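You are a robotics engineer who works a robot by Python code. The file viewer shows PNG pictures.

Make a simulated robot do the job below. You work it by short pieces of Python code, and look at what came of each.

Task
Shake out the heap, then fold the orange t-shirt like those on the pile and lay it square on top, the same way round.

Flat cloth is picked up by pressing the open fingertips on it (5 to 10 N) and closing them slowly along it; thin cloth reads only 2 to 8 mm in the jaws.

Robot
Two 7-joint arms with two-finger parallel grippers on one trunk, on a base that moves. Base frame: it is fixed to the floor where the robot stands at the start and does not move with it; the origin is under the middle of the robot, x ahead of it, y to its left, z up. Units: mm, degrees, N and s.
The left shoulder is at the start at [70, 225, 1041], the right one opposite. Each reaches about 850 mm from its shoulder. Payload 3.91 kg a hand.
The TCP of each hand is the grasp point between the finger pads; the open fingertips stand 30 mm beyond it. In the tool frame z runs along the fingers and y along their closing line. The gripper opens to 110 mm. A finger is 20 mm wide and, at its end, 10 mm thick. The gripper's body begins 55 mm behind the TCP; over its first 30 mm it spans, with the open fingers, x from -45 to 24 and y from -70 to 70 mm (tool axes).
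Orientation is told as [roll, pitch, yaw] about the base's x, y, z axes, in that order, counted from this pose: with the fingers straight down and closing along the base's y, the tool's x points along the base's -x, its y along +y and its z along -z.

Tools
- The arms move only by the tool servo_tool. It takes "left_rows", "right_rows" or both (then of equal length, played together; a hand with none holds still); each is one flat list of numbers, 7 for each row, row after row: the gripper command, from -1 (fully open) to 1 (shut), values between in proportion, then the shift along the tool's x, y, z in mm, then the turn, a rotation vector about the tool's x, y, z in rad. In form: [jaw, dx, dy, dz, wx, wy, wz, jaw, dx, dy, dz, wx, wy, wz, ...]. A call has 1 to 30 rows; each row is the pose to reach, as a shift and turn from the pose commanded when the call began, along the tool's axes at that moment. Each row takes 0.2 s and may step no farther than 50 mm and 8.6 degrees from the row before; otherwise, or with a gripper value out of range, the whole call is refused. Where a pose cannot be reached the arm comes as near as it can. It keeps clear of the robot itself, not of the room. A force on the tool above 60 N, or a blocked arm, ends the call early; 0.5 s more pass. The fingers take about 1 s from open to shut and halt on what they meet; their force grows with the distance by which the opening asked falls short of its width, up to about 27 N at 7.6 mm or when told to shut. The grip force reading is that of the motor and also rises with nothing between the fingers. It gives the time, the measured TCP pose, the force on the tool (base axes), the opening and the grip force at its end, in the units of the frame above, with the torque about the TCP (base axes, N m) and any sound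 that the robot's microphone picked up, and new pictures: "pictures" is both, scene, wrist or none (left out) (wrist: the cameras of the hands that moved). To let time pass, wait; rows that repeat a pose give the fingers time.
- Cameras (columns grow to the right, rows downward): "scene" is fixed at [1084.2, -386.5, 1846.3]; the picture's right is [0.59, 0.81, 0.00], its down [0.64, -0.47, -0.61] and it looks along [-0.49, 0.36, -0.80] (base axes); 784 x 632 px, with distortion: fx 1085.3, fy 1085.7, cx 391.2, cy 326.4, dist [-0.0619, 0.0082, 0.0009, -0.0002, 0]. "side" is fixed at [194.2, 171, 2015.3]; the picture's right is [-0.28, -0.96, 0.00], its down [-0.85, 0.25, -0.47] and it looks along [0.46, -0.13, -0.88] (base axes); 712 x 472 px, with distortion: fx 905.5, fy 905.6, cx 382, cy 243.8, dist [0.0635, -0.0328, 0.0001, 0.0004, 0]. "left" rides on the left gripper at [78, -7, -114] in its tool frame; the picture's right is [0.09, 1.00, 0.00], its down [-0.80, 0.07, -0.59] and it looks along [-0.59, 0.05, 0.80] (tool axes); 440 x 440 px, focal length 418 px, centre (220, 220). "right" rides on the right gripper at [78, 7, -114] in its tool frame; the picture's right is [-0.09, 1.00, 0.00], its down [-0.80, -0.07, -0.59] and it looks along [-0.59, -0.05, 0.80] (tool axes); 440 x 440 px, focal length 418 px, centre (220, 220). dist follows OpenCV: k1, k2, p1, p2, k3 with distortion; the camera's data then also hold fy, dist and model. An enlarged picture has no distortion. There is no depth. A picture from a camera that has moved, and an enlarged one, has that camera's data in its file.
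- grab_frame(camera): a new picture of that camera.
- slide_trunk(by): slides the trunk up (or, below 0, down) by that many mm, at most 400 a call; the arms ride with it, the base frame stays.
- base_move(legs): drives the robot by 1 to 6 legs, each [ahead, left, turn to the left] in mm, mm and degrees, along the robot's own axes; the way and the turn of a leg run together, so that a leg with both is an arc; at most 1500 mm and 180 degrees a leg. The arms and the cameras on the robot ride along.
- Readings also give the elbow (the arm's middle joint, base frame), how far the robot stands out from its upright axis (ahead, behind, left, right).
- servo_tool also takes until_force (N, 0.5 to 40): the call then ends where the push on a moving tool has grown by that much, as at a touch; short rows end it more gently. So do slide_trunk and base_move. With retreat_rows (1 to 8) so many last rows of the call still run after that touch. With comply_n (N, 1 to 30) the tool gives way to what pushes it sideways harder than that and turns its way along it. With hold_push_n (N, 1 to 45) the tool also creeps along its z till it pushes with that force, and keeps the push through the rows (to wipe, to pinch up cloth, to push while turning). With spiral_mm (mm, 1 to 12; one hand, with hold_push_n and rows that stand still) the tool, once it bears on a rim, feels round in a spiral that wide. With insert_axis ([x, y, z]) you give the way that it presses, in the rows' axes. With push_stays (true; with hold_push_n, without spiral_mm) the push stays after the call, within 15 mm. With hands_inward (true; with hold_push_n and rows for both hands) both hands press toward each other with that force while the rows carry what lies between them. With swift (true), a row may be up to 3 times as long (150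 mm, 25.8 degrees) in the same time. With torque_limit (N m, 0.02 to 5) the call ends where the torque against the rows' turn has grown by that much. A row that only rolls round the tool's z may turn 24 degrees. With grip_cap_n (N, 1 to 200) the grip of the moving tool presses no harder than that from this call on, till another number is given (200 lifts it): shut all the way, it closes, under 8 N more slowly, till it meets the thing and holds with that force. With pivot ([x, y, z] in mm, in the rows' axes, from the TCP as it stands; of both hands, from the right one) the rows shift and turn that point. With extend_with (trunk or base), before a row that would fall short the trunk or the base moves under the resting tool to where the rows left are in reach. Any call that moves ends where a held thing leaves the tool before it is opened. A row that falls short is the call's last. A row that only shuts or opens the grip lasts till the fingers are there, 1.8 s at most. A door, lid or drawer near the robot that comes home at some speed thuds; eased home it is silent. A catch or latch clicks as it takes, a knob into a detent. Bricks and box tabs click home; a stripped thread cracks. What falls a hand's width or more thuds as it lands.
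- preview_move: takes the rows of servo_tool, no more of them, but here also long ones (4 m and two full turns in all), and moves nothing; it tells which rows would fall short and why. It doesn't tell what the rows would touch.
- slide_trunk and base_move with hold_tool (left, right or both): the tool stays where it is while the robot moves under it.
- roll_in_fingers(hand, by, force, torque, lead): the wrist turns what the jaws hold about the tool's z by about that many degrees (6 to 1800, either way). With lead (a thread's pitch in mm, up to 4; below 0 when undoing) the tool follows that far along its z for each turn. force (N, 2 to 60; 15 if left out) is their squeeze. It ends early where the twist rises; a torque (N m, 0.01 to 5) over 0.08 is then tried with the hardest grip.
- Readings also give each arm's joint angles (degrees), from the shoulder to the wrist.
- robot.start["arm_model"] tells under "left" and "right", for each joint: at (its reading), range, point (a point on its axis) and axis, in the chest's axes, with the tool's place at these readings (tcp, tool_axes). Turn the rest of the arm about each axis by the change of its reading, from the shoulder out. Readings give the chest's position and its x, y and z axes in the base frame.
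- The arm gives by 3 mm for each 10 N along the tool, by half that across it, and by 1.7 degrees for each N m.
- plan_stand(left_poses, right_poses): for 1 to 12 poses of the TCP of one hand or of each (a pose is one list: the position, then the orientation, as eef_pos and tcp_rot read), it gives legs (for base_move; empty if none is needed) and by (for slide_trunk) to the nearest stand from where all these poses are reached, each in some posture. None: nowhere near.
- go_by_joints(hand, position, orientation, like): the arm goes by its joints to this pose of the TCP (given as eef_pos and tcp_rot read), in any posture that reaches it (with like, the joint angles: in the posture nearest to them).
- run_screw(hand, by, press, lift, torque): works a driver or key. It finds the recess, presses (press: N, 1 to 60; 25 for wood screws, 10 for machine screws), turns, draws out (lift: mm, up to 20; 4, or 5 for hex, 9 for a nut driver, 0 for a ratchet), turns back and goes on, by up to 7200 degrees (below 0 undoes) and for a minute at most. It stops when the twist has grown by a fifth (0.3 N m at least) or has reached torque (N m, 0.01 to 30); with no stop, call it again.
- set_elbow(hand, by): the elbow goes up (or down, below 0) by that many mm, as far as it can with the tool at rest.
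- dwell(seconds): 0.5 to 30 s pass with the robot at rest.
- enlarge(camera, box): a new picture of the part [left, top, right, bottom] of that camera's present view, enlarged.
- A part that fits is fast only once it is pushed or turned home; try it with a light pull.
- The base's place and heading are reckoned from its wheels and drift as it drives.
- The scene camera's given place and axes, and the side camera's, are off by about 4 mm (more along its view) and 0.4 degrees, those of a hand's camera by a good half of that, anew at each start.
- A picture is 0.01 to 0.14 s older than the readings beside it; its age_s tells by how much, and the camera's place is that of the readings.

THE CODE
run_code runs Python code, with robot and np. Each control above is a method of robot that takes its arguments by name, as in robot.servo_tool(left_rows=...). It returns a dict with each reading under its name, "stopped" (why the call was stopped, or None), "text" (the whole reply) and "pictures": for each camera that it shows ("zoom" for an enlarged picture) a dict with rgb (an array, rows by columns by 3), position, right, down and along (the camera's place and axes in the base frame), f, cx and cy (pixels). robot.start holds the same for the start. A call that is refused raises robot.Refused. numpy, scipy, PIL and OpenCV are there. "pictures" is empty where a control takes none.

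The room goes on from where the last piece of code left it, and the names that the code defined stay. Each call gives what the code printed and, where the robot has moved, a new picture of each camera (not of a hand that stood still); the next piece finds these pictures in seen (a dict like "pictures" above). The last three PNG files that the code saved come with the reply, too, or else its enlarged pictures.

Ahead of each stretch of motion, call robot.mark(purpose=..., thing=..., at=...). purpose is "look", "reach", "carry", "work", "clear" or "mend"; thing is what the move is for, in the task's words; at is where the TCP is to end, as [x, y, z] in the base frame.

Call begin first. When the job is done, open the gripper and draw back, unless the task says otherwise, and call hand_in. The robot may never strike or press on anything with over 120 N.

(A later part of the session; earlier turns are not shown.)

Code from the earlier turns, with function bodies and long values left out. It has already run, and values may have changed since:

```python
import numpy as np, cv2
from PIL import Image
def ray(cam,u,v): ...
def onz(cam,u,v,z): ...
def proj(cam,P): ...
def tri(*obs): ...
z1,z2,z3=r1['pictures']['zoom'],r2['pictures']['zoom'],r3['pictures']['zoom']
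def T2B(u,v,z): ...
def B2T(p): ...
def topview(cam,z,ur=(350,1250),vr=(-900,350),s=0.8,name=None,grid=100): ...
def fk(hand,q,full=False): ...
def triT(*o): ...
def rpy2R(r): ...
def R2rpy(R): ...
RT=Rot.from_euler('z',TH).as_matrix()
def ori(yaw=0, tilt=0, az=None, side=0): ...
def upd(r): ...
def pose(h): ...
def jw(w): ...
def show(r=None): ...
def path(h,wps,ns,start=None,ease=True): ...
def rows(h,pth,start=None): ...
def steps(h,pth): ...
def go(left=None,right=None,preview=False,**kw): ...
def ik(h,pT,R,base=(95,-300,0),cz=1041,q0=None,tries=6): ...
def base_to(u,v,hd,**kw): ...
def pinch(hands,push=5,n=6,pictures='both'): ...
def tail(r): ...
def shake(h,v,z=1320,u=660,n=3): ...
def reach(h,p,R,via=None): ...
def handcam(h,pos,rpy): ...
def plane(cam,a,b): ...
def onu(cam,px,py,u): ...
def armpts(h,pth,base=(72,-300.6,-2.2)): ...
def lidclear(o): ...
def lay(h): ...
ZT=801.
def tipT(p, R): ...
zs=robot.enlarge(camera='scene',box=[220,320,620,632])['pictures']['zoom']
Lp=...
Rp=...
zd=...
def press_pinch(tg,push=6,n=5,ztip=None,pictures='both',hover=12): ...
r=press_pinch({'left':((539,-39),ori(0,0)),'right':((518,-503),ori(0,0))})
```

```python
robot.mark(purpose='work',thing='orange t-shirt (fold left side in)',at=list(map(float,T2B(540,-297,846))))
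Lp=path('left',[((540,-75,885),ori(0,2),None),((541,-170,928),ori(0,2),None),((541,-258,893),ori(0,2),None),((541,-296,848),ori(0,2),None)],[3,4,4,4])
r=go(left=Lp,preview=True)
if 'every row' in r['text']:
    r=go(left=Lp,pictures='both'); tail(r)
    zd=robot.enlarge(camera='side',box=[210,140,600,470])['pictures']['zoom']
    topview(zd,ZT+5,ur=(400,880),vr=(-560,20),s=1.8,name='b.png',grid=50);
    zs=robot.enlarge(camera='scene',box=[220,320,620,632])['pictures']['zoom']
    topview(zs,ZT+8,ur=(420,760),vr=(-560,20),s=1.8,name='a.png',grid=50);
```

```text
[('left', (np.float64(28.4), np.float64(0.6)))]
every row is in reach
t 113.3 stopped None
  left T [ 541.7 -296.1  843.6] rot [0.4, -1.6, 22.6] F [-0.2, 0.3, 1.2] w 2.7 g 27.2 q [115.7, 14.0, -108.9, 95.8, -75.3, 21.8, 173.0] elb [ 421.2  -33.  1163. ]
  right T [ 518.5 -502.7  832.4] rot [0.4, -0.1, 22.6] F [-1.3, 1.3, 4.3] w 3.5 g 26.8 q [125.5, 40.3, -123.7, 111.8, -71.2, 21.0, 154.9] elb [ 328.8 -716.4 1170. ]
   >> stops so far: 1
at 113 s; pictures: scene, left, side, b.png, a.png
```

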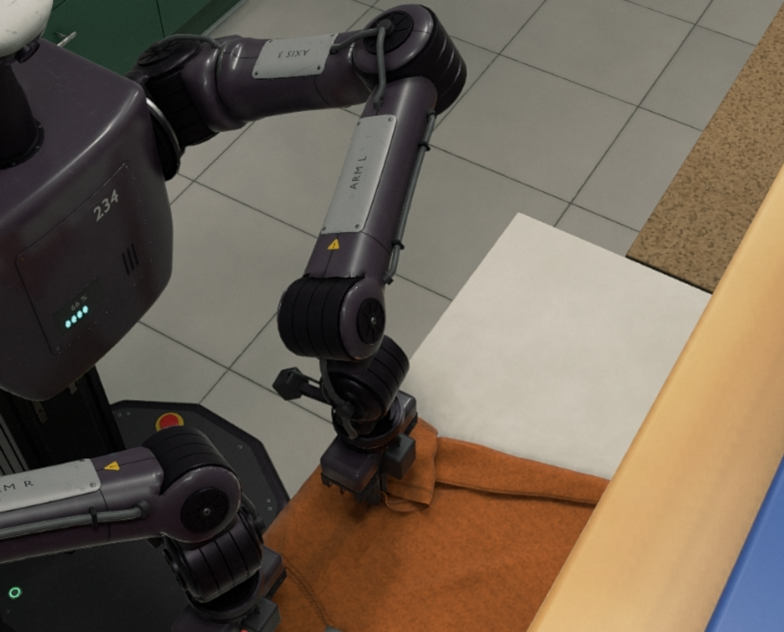

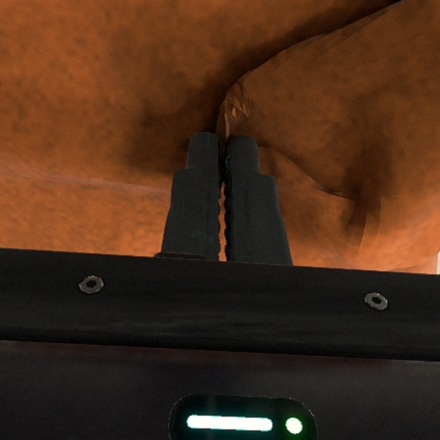

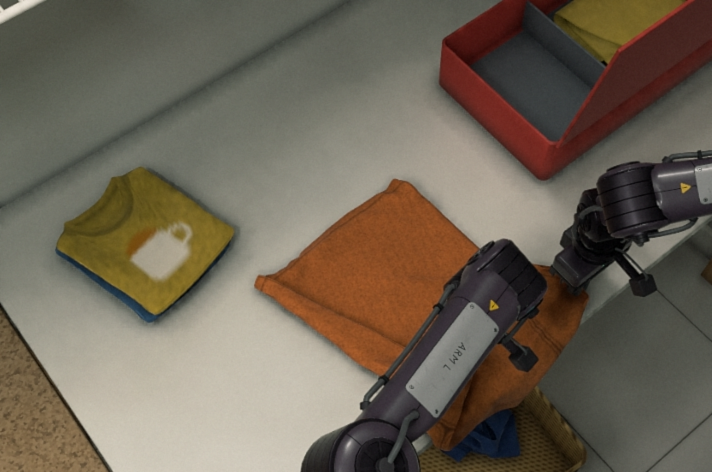

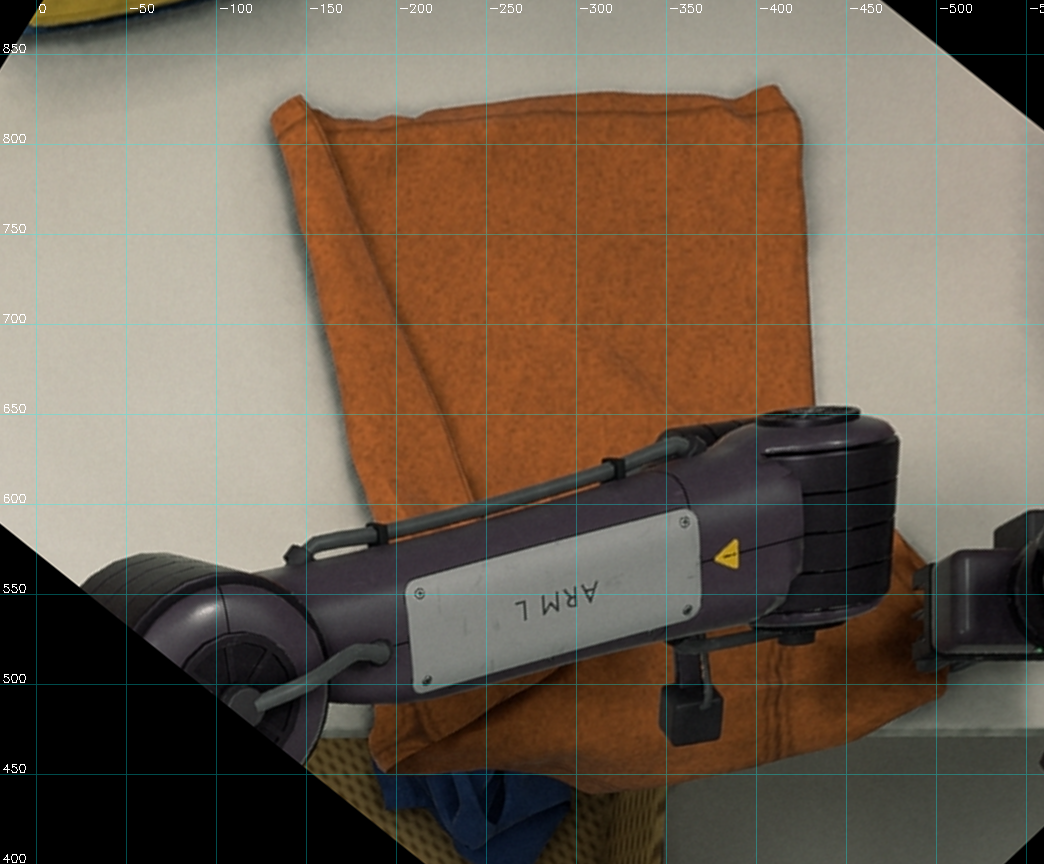

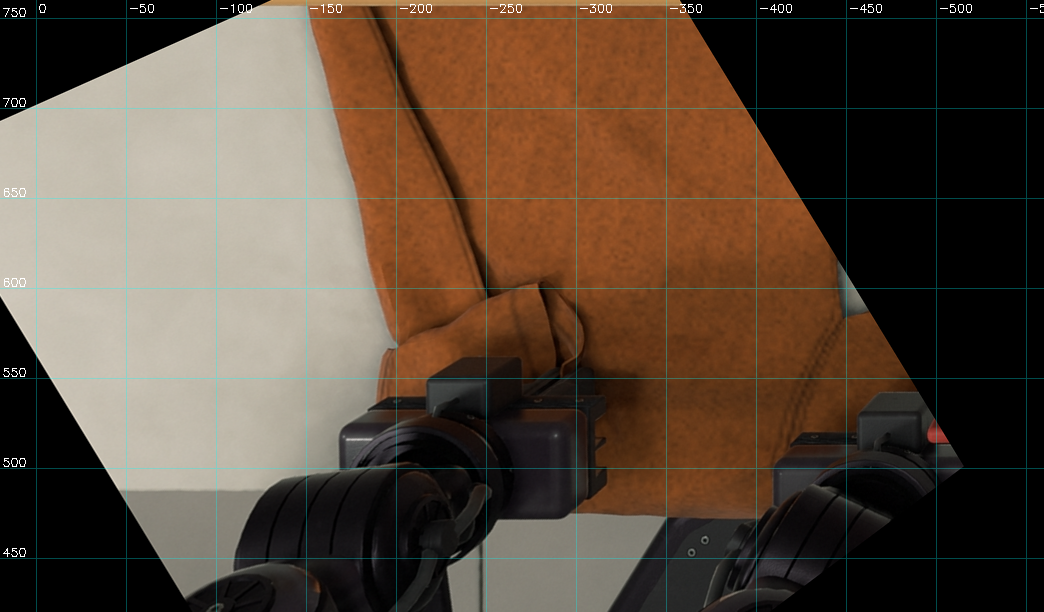

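```python
show()
zs=robot.enlarge(camera='scene',box=[290,390,530,580])['pictures']['zoom']
zd=robot.enlarge(camera='side',box=[400,330,590,470])['pictures']['zoom']
```

```text
t 113.3 stopped None
  left T [ 541.7 -296.1  843.6] rot [0.4, -1.6, 22.6] F [-0.2, 0.3, 1.2] w 2.7 g 27.2 q [115.7, 14.0, -108.9, 95.8, -75.3, 21.8, 173.0] elb [ 421.2  -33.  1163. ]
  right T [ 518.5 -502.7  832.4] rot [0.4, -0.1, 22.6] F [-1.3, 1.3, 4.3] w 3.5 g 26.8 q [125.5, 40.3, -123.7, 111.8, -71.2, 21.0, 154.9] elb [ 328.8 -716.4 1170. ]
at 113 s; pictures: 146_zoom.png, 147_zoom.png
```

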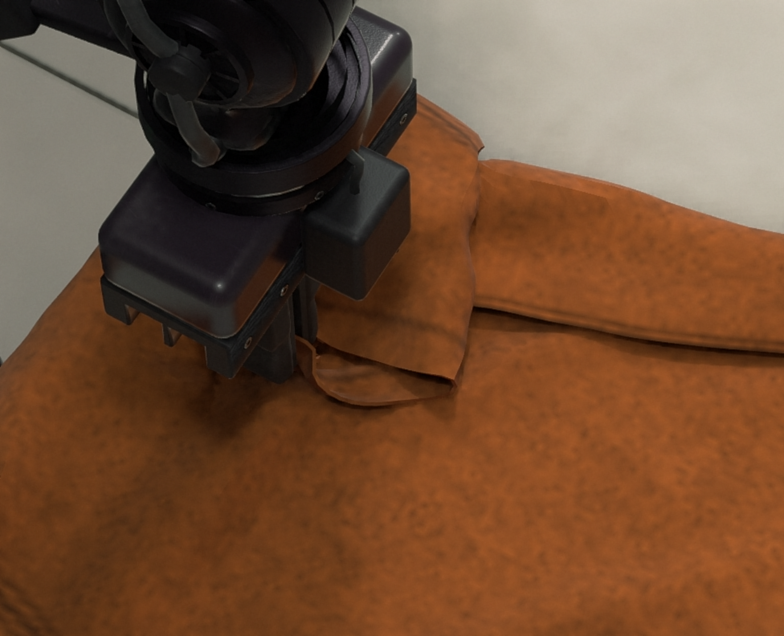

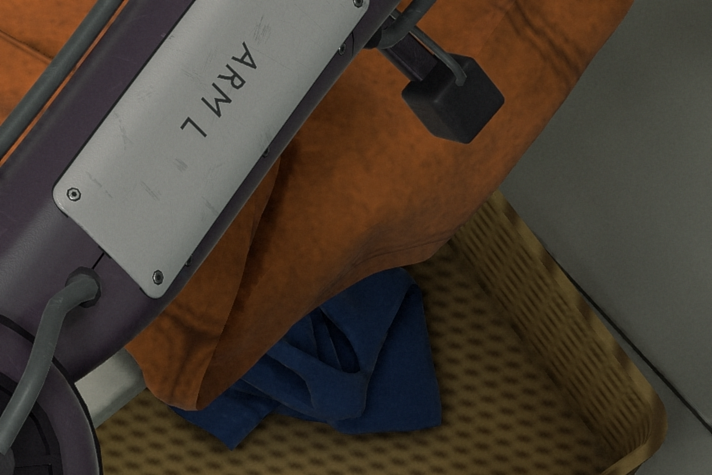

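```python
def views(r=None,box=[210,140,600,470],scene=False,z=6):
    zd=robot.enlarge(camera='side',box=box)['pictures']['zoom']
    topview(zd,ZT+z,ur=(400,880),vr=(-560,20),s=1.8,name='b.png',grid=50)
    if scene:
        zs=robot.enlarge(camera='scene',box=[220,320,620,632])['pictures']['zoom']
        topview(zs,ZT+z,ur=(420,760),vr=(-560,20),s=1.8,name='a.png',grid=50)
Lp=path('left',[((540,-312,843),ori(-6,2),None)],[3]); Lp+=[(Lp[-1][0],Lp[-1][1],jw(24))]
r=go(left=Lp,pictures='none');tail(r)
robot.mark(purpose='reach',thing='orange t-shirt left hem corner',at=list(map(float,T2B(790,-140,880))))
Lp=path('left',[((542,-316,880),ori(-7,3),jw(30)),((660,-225,930),ori(-4,12),jw(36)),((785,-140,885),ori(0,22),jw(36))],[3,5,5])
r=go(left=Lp,preview=True)
if 'every row' in r['text']:
    r=go(left=Lp,pictures='both'); tail(r); views(scene=True)
```

```text
t 114.6 stopped None
  left T [ 539.4 -312.1  842.9] rot [-0.2, -2.0, 16.3] F [1.0, -0.2, 0.4] w 23.8 g 0.0 q [115.6, 12.1, -108.7, 95.0, -74.1, 21.7, 168.3] elb [ 423.3  -43.6 1163. ]
  right T [ 518.6 -502.8  832.4] rot [0.4, -0.1, 22.6] F [-1.4, 1.3, 4.9] w 3.5 g 26.8 q [125.5, 40.3, -123.7, 111.8, -71.2, 21.0, 154.8] elb [ 328.8 -716.4 1170. ]
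   >> stops so far: 1
[('left', (np.float64(39.9), np.float64(2.2)))]
every row is in reach
t 117.8 stopped None
  left T [ 785.2 -139.3  885.7] rot [0.1, -22.2, 22.4] F [0.8, -0.5, 0.6] w 35.5 g 0.1 q [115.3, 17.7, -125.2, 59.7, -61.5, 18.4, 137.7] elb [ 421.1  -12.4 1156. ]
  right T [ 518.5 -502.7  832.4] rot [0.3, -0.1, 22.6] F [-0.6, 0.3, 5.9] w 3.5 g 27.4 q [125.4, 40.4, -123.7, 111.9, -71.1, 20.8, 154.9] elb [ 328.8 -716.4 1171. ]
   >> stops so far: 1
at 118 s; pictures: scene, left, side, b.png, a.png
```

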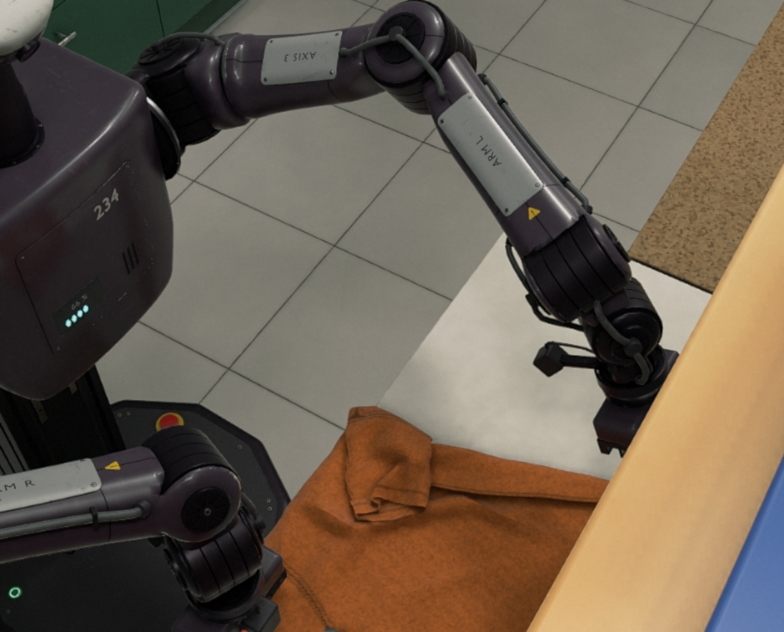

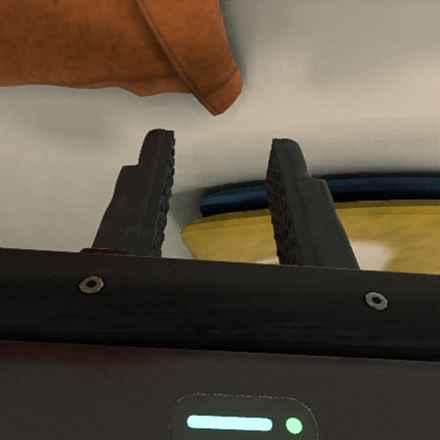

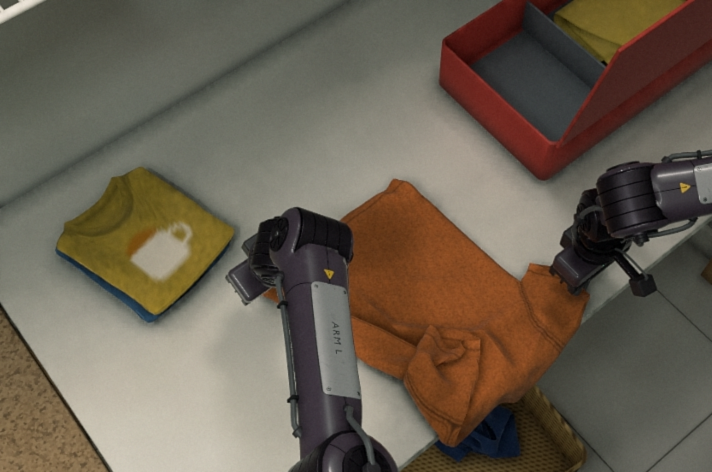

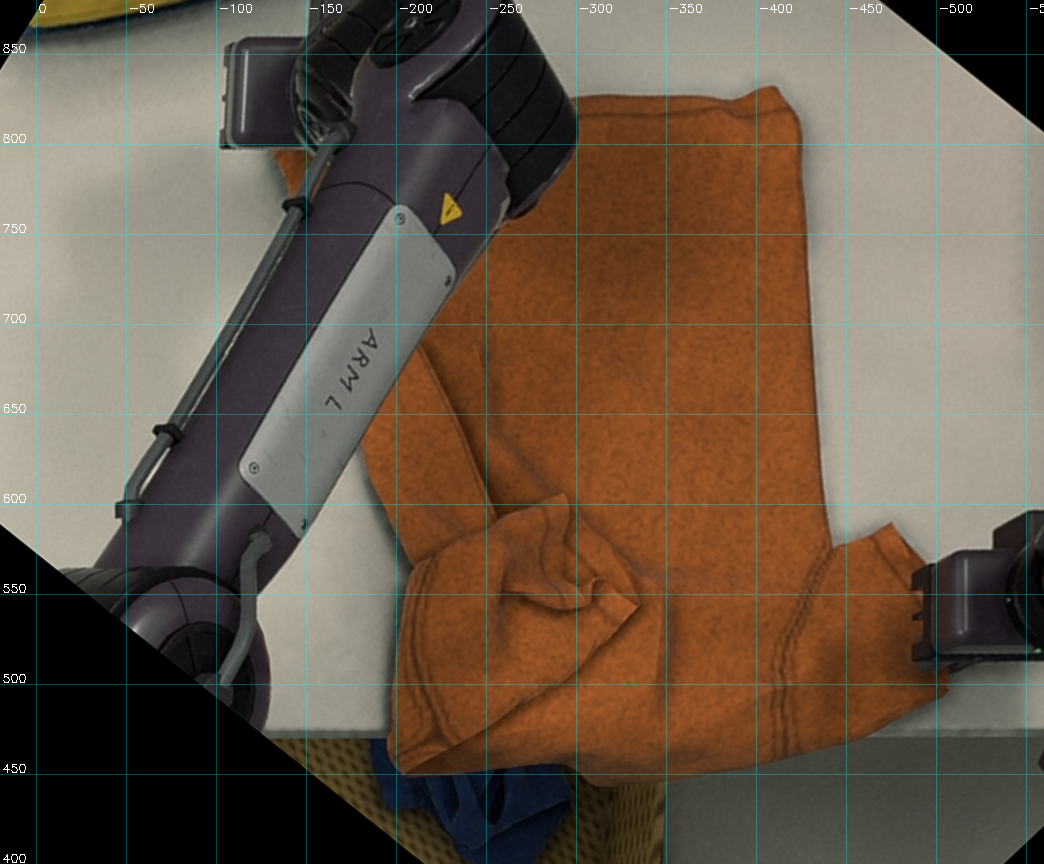

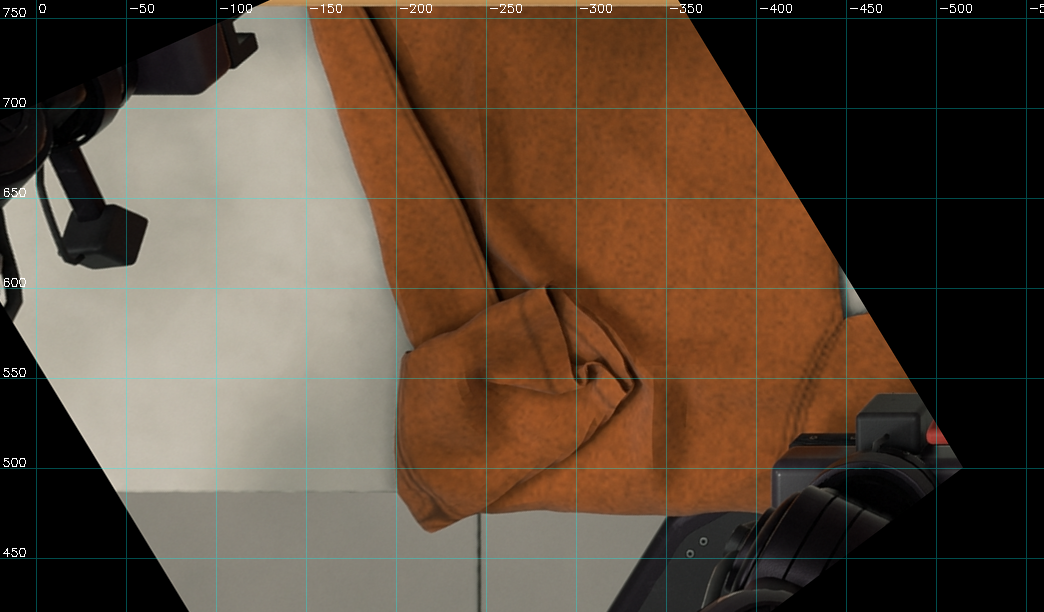

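```python
Lc=seen['left']
zl=robot.enlarge(camera='left',box=[110,0,290,140])['pictures']['zoom']
topview(zl,ZT+6,ur=(760,860),vr=(-200,-100),s=7,name='a.png',grid=10)
zl2=robot.enlarge(camera='left',box=[160,150,380,290])['pictures']['zoom'];Image.fromarray(zl2['rgb']).save('c.png')
print('pile near right corner',triT((Lc,181,232),(z1,577,205)),'blue',triT((Lc,201,208),(z1,566,238)))
```

```text
pile near right corner (array([ 893.3, -155. ,  835.8]), [1.0, 1.0]) blue (array([ 888.1, -142.2,  819.9]), [2.8, 2.8])
at 118 s; pictures: a.png, c.png
```

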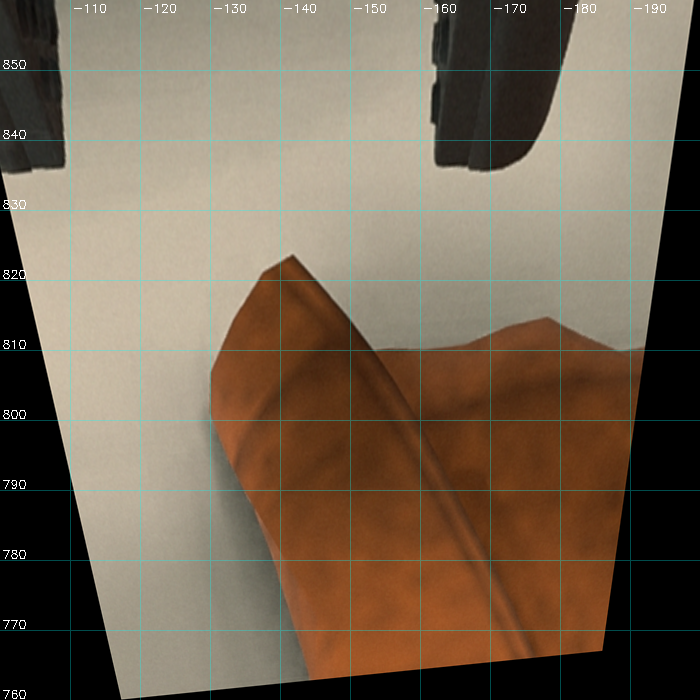

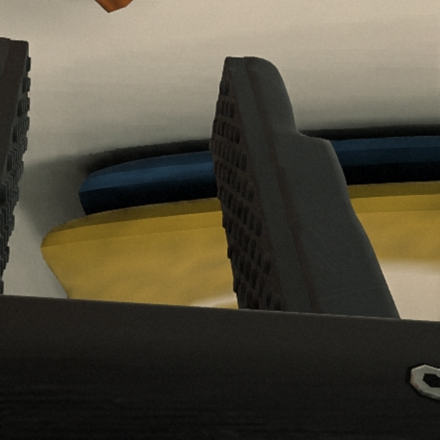

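```python
Lp=path('left',[(tipT((806,-138,835),ori(0,20)),ori(0,20),jw(30))],[2],ease=False)
R_=ori(0,20); zt=803+3.4
Lp=path('left',[(tipT((806,-138,zt+12),R_),R_,jw(30)),(tipT((806,-138,zt-0.7),R_),R_,None)],[3,2])
r=go(left=Lp,pictures='none');tail(r)
robot.mark(purpose='work',thing='orange t-shirt left hem corner',at=list(map(float,pose('left')[0])))
r=go(left=path('left',[(None,None,1.0),(None,None,1.0)],[4,4],ease=False),hold_push_n=6,pictures='wrist');tail(r)
```

```text
t 119.1 stopped None
  left T [ 796.5 -138.3  834.8] rot [-0.1, -20.0, 22.4] F [-0.1, 0.6, 3.0] w 29.6 g 0.0 q [108.4, 14.8, -125.9, 52.4, -59.3, 19.3, 135.5] elb [ 435.6  -27.  1123. ]
  right T [ 518.5 -502.8  832.4] rot [0.3, -0.1, 22.6] F [-0.4, 0.2, 5.2] w 3.5 g 26.7 q [125.4, 40.4, -123.7, 111.9, -71.1, 20.8, 155.0] elb [ 328.8 -716.4 1171. ]
   >> stops so far: 1
t 121.9 stopped None
  left T [ 796.9 -139.   834.2] rot [0.0, -20.0, 22.3] F [0.9, 0.2, 7.0] w 3.5 g 23.1 q [108.1, 14.5, -125.9, 51.8, -59.3, 19.4, 135.2] elb [ 435.7  -29.3 1122. ]
  right T [ 518.5 -502.8  832.4] rot [0.4, -0.1, 22.6] F [-0.2, 0.3, 5.4] w 3.5 g 27.4 q [125.3, 40.3, -123.7, 111.8, -71.1, 20.7, 154.9] elb [ 328.8 -716.4 1171. ]
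   >> stops so far: 1
at 122 s; pictures: scene, left, side
```

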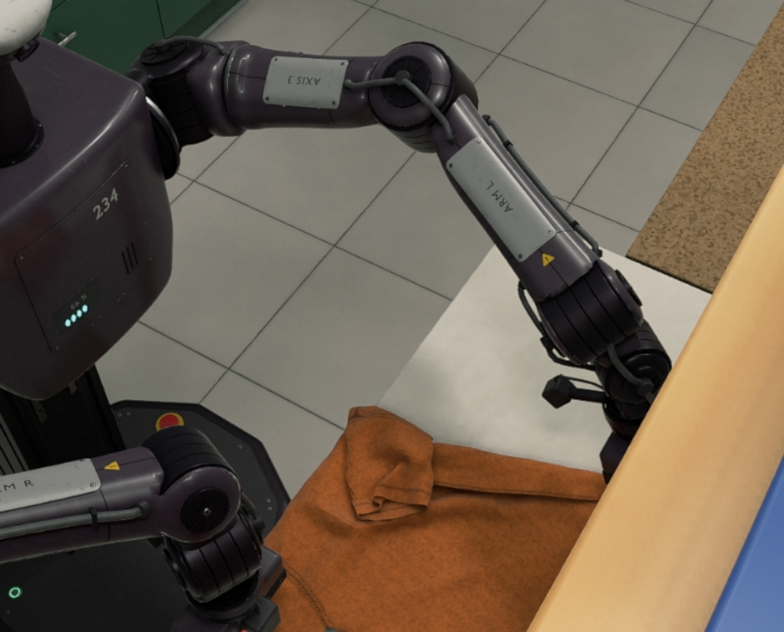

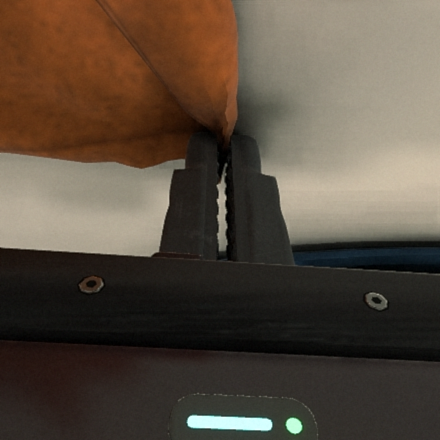

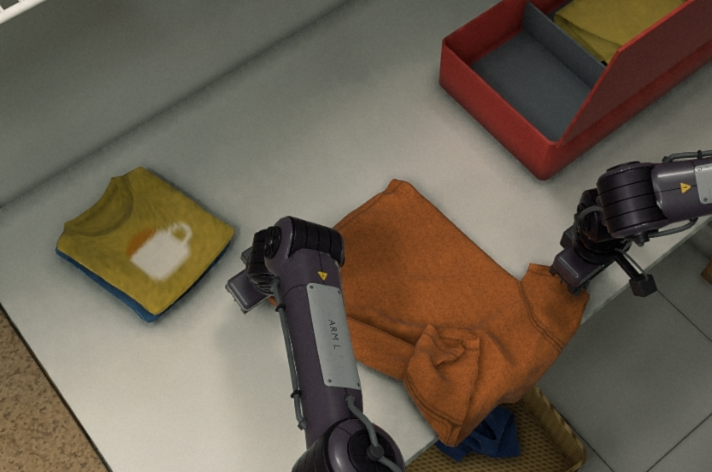

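```python
robot.mark(purpose='work',thing='orange t-shirt (fold left side in)',at=list(map(float,T2B(808,-228,842))))
Lp=path('left',[((802,-148,866),None,None),((808,-180,884),None,None),((810,-215,868),None,None),((810,-228,843),None,None)],[3,3,3,3])
r=go(left=Lp,preview=True)
if 'every row' in r['text']:
    r=go(left=Lp,pictures='both'); tail(r); views(scene=True)
    topview(r['pictures']['left'],ZT+6,ur=(740,880),vr=(-320,-140),s=4,name='c.png',grid=20)
```

```text
[('left', (np.float64(14.4), np.float64(0.0)))]
every row is in reach
t 125.7 stopped None
  left T [ 809.8 -227.6  839.9] rot [0.1, -19.8, 22.2] F [1.7, -0.7, 0.9] w 3.5 g 23.1 q [102.4, -3.2, -124.2, 30.2, -65.2, 23.6, 132.8] elb [ 442.9 -122.  1094. ]
  right T [ 518.6 -502.9  832.4] rot [0.4, -0.1, 22.6] F [-1.1, 0.6, 5.9] w 3.5 g 27.2 q [125.5, 40.4, -123.7, 111.9, -71.2, 20.9, 154.9] elb [ 328.8 -716.4 1171. ]
   >> stops so far: 1
at 126 s; pictures: scene, left, side, b.png, a.png, c.png
```

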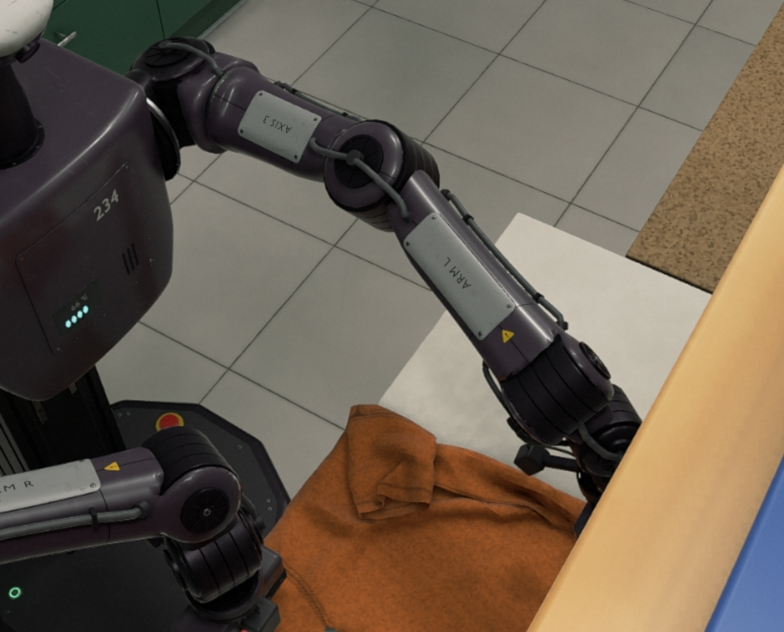

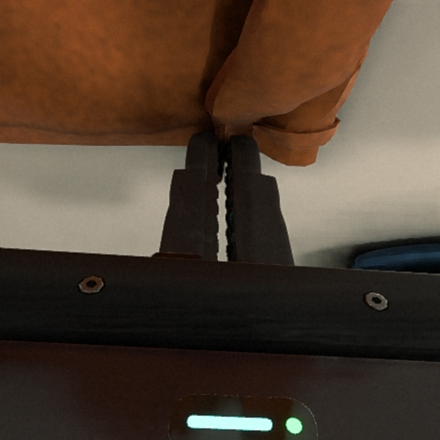

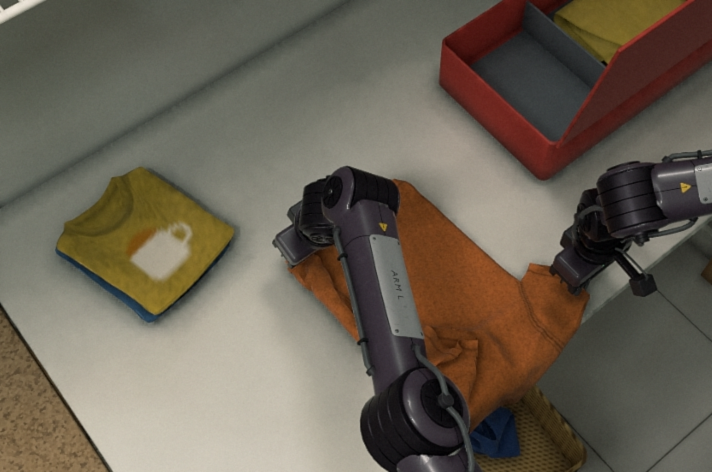

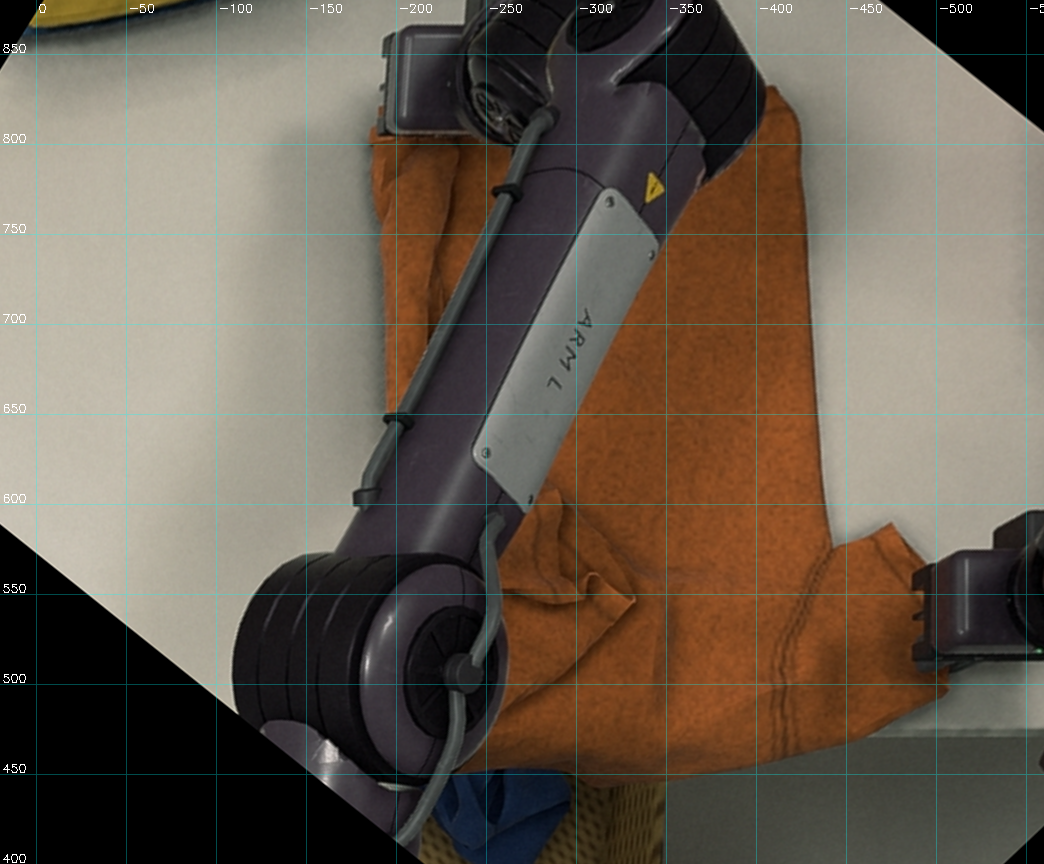

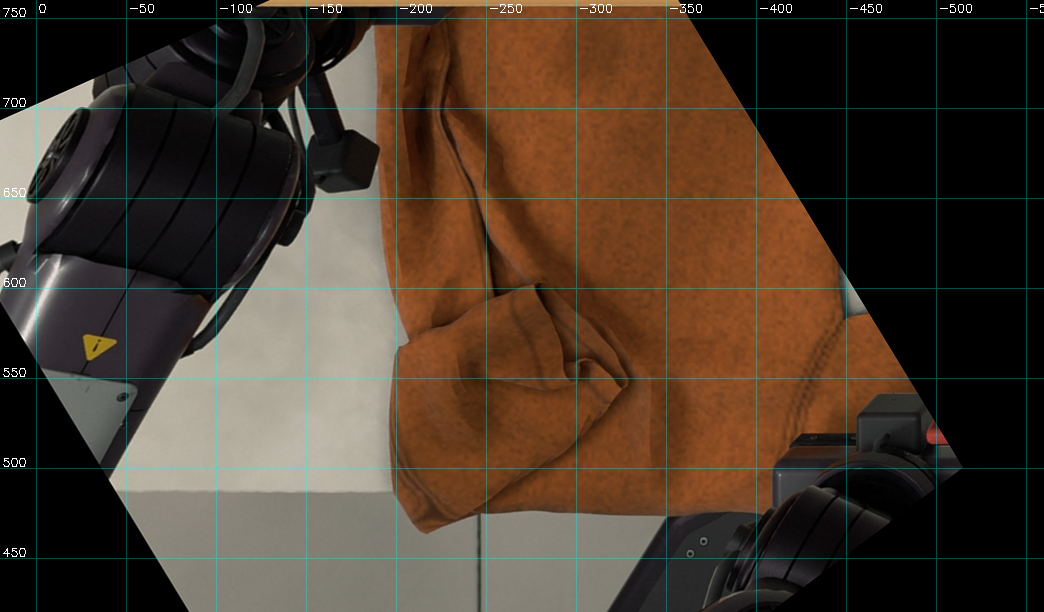

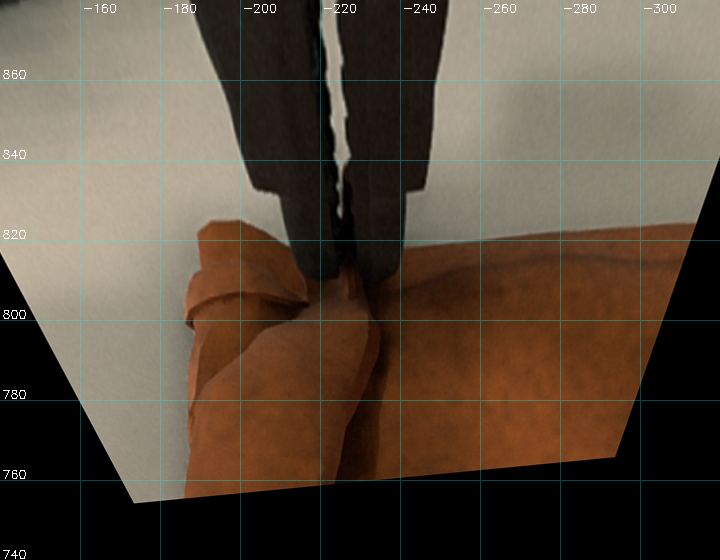

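```python
zl=robot.enlarge(camera='left',box=[180,0,400,190])['pictures']['zoom']
zs=robot.enlarge(camera='scene',box=[420,430,600,570])['pictures']['zoom']
zd=robot.enlarge(camera='side',box=[270,230,390,350])['pictures']['zoom']
```

```text
at 126 s; pictures: 164_zoom.png, 165_zoom.png, 166_zoom.png
```

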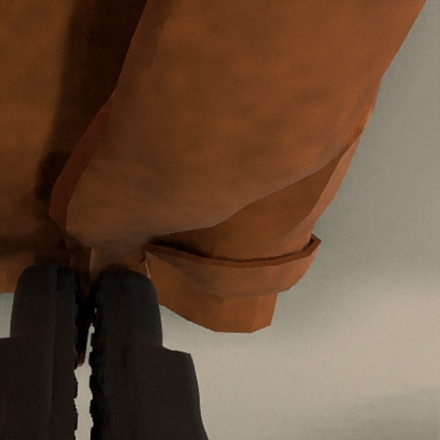

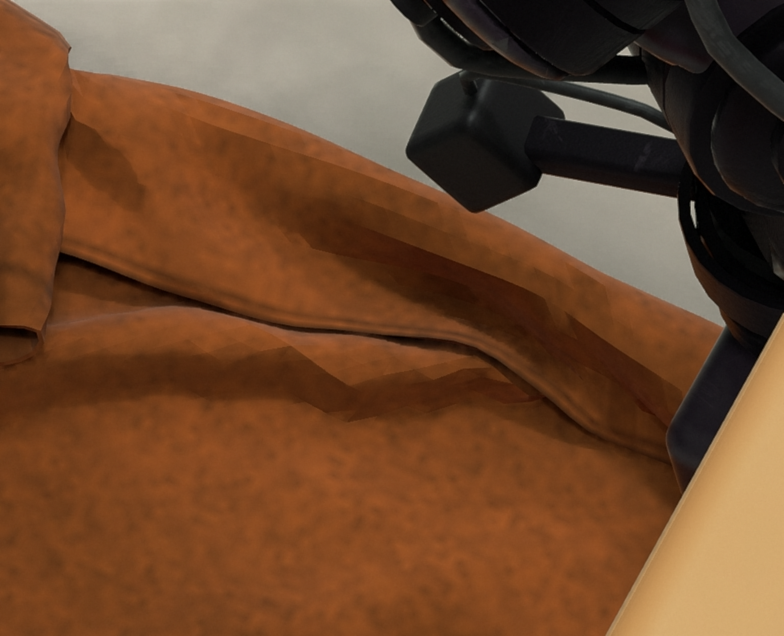

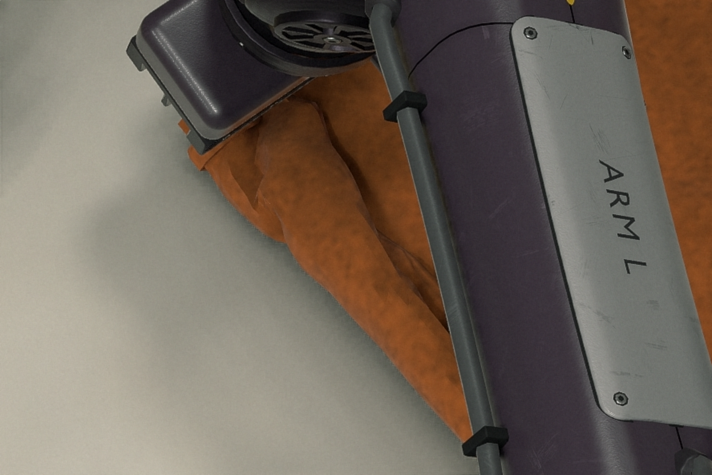

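```python
RH=ori(-18,40)
p_now=B2T(pose('left')[0])
Lapp=path('left',[((808,-232,880),ori(-2,24),jw(30)),(tipT((812,-330,885),ori(-12,34)),ori(-12,34),jw(44)),(tipT((806,-418,860),RH),RH,jw(44))],[3,4,4])
go(left=Lapp,preview=True)
def arc(u,v0,v1,z0,z1,n,lift=1.0):
    c=(v0+v1)/2;R=(v0-v1)/2;out=[]
    for i in range(1,n+1):
        s=i/n; s=s-0.5*np.sin(2*np.pi*s)/(2*np.pi); a=np.pi*s
        out.append(np.array([u if np.isscalar(u) else u[0]+(u[1]-u[0])*s,c+R*np.cos(a),z0+(z1-z0)*s+lift*abs(R)*np.sin(a)]))
    return out
n=14
Lf=[(tipT(p,RH),RH,1.) for p in arc(812,-420,-312,808,815,n)]
Rs_=[ori(0,t,az=90) for t in np.linspace(0,32,n+1)[1:]]
Rf=[(tipT(p,R),R,1.) for p,R in zip(arc(519,-503,-247,803,818,n,0.95),Rs_)]
p0,Rr=pose('right')
pre=[(B2T(p0),Rr,1.)]*2
go(left=[Lapp[-1],(tipT((812,-420,808),RH),RH,1.)]+Lf,right=pre+Rf,preview=True);
```

```text
[('left', (np.float64(31.3), np.float64(3.5)))]
every row is in reach
[('left', (np.float64(190.7), np.float64(26.9))), ('right', (np.float64(41.4), np.float64(2.3)))]
every row is in reach
at 126 s; pictures: scene, side
```

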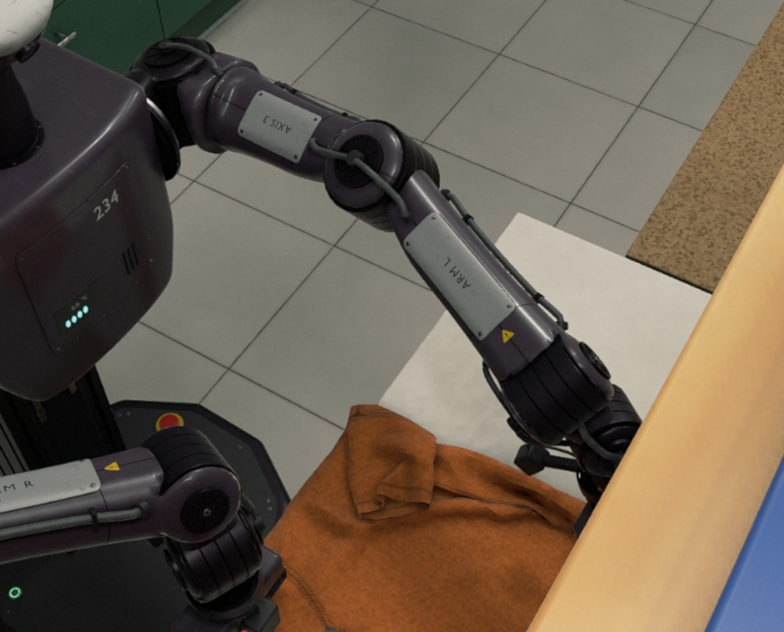

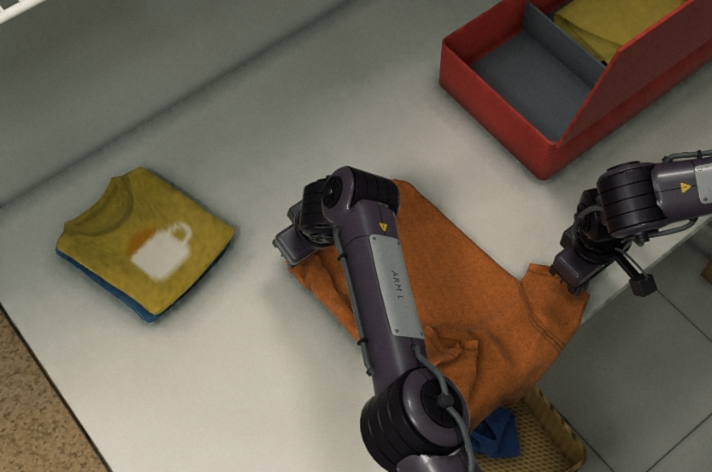

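```python
p,R=pose('left')
r=go(left=[(B2T(p),R,jw(22))],pictures='none')
robot.mark(purpose='reach',thing='orange t-shirt right hem corner',at=list(map(float,T2B(*tipT((806,-418,860),RH)))))
Lapp=path('left',[((806,-234,880),ori(-2,24),jw(30)),(tipT((812,-330,885),ori(-12,34)),ori(-12,34),jw(44)),(tipT((800,-418,860),RH),RH,jw(44))],[3,4,4])
r=go(left=Lapp,pictures='both');tail(r);views(scene=True)
topview(r['pictures']['left'],ZT+6,ur=(760,880),vr=(-480,-340),s=5,name='c.png',grid=20);
```

```text
t 126.5 stopped None
  left T [ 810.2 -227.4  839.3] rot [0.2, -19.7, 22.2] F [1.3, -0.7, 0.1] w 22.2 g 0.1 q [102.3, -3.4, -124.5, 29.7, -65.2, 24.0, 132.6] elb [ 443.5 -123.3 1093. ]
  right T [ 518.6 -502.9  832.4] rot [0.4, -0.1, 22.6] F [-1.1, 0.6, 5.8] w 3.5 g 27.0 q [125.5, 40.4, -123.7, 111.9, -71.2, 20.9, 154.9] elb [ 328.8 -716.4 1171. ]
t 129.2 stopped None
  left T [ 780.3 -411.9  883.2] rot [0.0, -40.2, 4.7] F [1.3, 1.3, -1.5] w 44.5 g 0.1 q [107.7, -6.4, -115.2, 52.3, -50.5, 0.7, 140.1] elb [ 433.5 -139.7 1123. ]
  right T [ 518.6 -503.   832.4] rot [0.4, -0.1, 22.6] F [-0.3, 0.0, 6.6] w 3.5 g 27.1 q [125.5, 40.2, -123.6, 111.9, -71.2, 20.9, 155.1] elb [ 329.2 -715.4 1171. ]
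   >> stops so far: 1
at 129 s; pictures: scene, left, side, b.png, a.png, c.png
```

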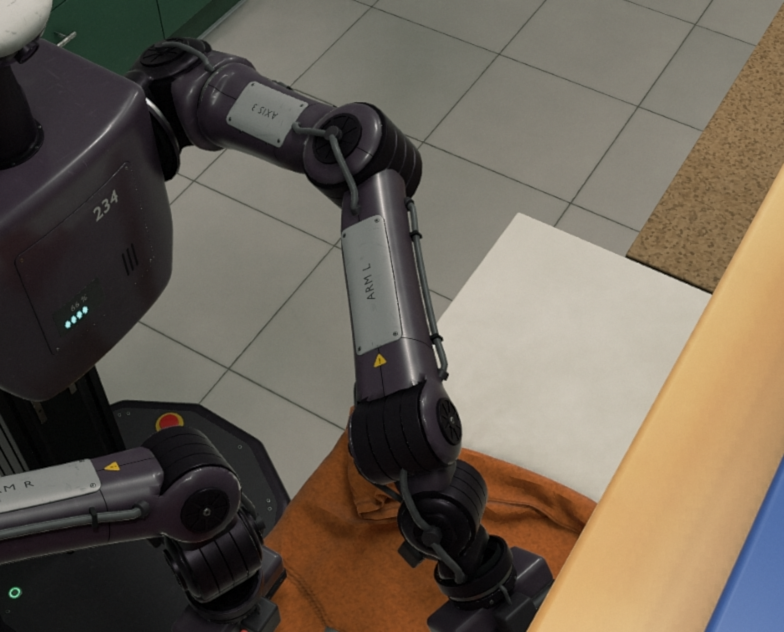

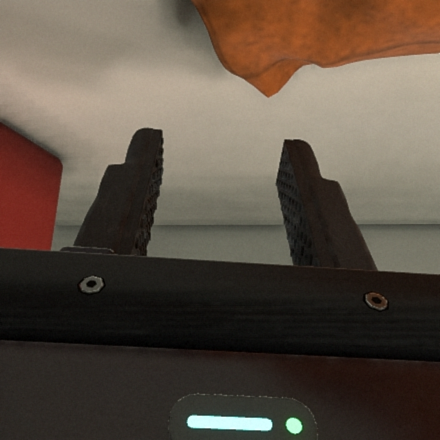

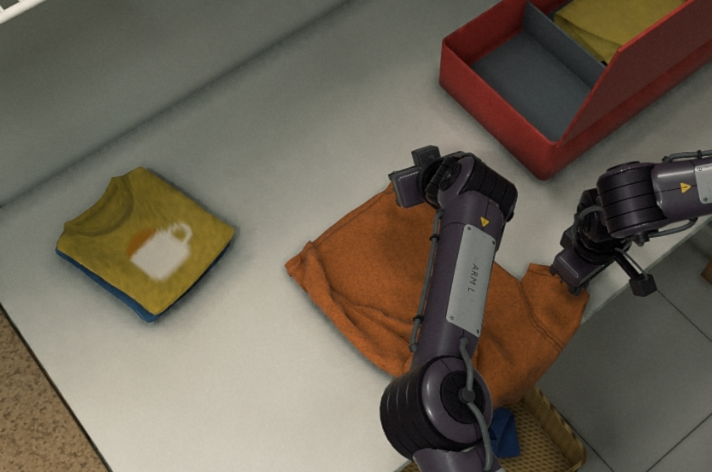

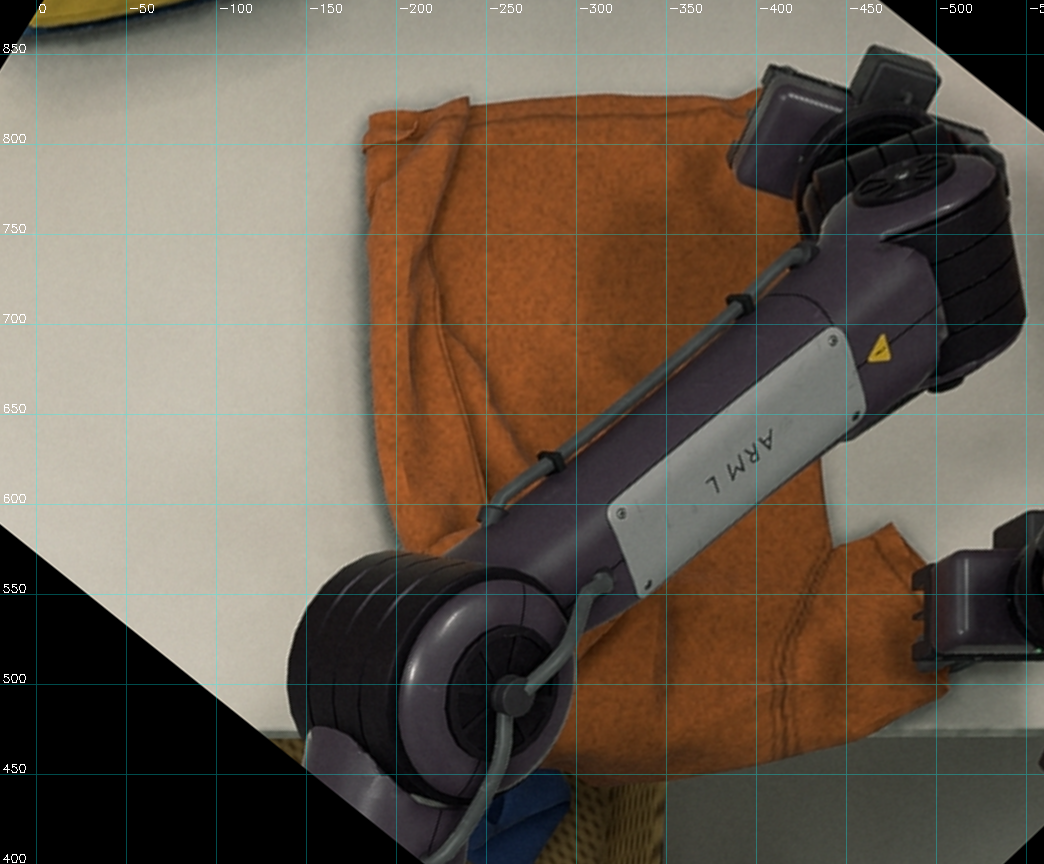

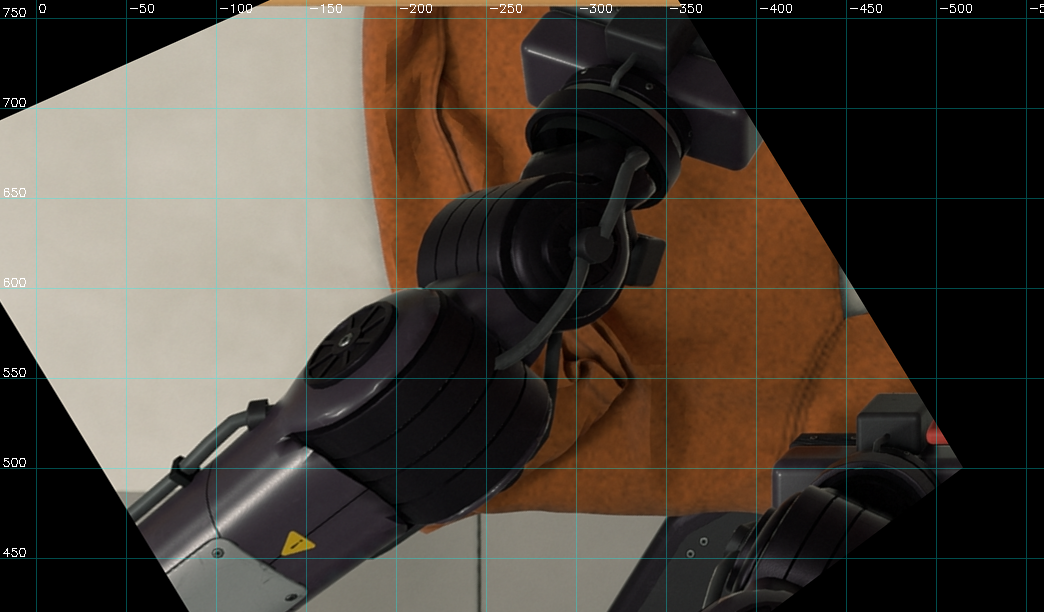

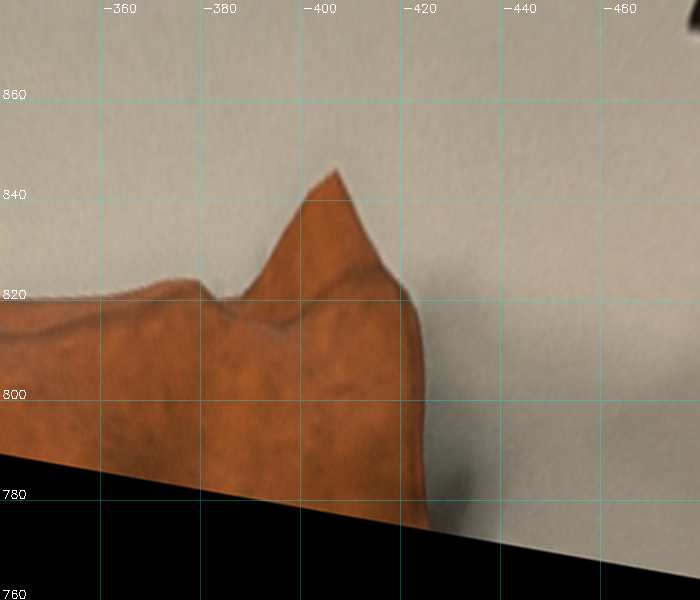

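```python
r=press_pinch({'left':((808,-421),RH)},ztip=802.3)
```

```text
t 130.6 stopped None
  left T [ 790.1 -415.   832. ] rot [0.2, -40.1, 4.2] F [1.8, -0.4, 3.7] w 44.5 g 0.1 q [102.2, -8.9, -119.2, 47.6, -45.5, 0.2, 139.3] elb [ 437. -152. 1093.]
  right T [ 518.5 -502.9  832.4] rot [0.4, -0.2, 22.6] F [0.2, 0.5, 6.0] w 3.5 g 27.1 q [125.4, 40.2, -123.6, 111.9, -71.2, 20.8, 155.1] elb [ 329.2 -715.4 1171. ]
   >> stops so far: 1
t 133.3 stopped None
  left T [ 791.6 -414.9  831.6] rot [-0.3, -40.2, 4.6] F [-0.1, -0.5, 7.4] w 2.7 g 19.4 q [101.8, -9.1, -119.1, 46.8, -45.3, 0.4, 139.0] elb [ 437.6 -153.3 1091. ]
  right T [ 518.5 -502.9  832.4] rot [0.3, -0.2, 22.5] F [0.5, 0.2, 6.0] w 3.5 g 27.4 q [125.4, 40.2, -123.6, 111.8, -71.2, 20.8, 155.0] elb [ 329.2 -715.4 1171. ]
   >> stops so far: 1
at 133 s; pictures: scene, left, side
```

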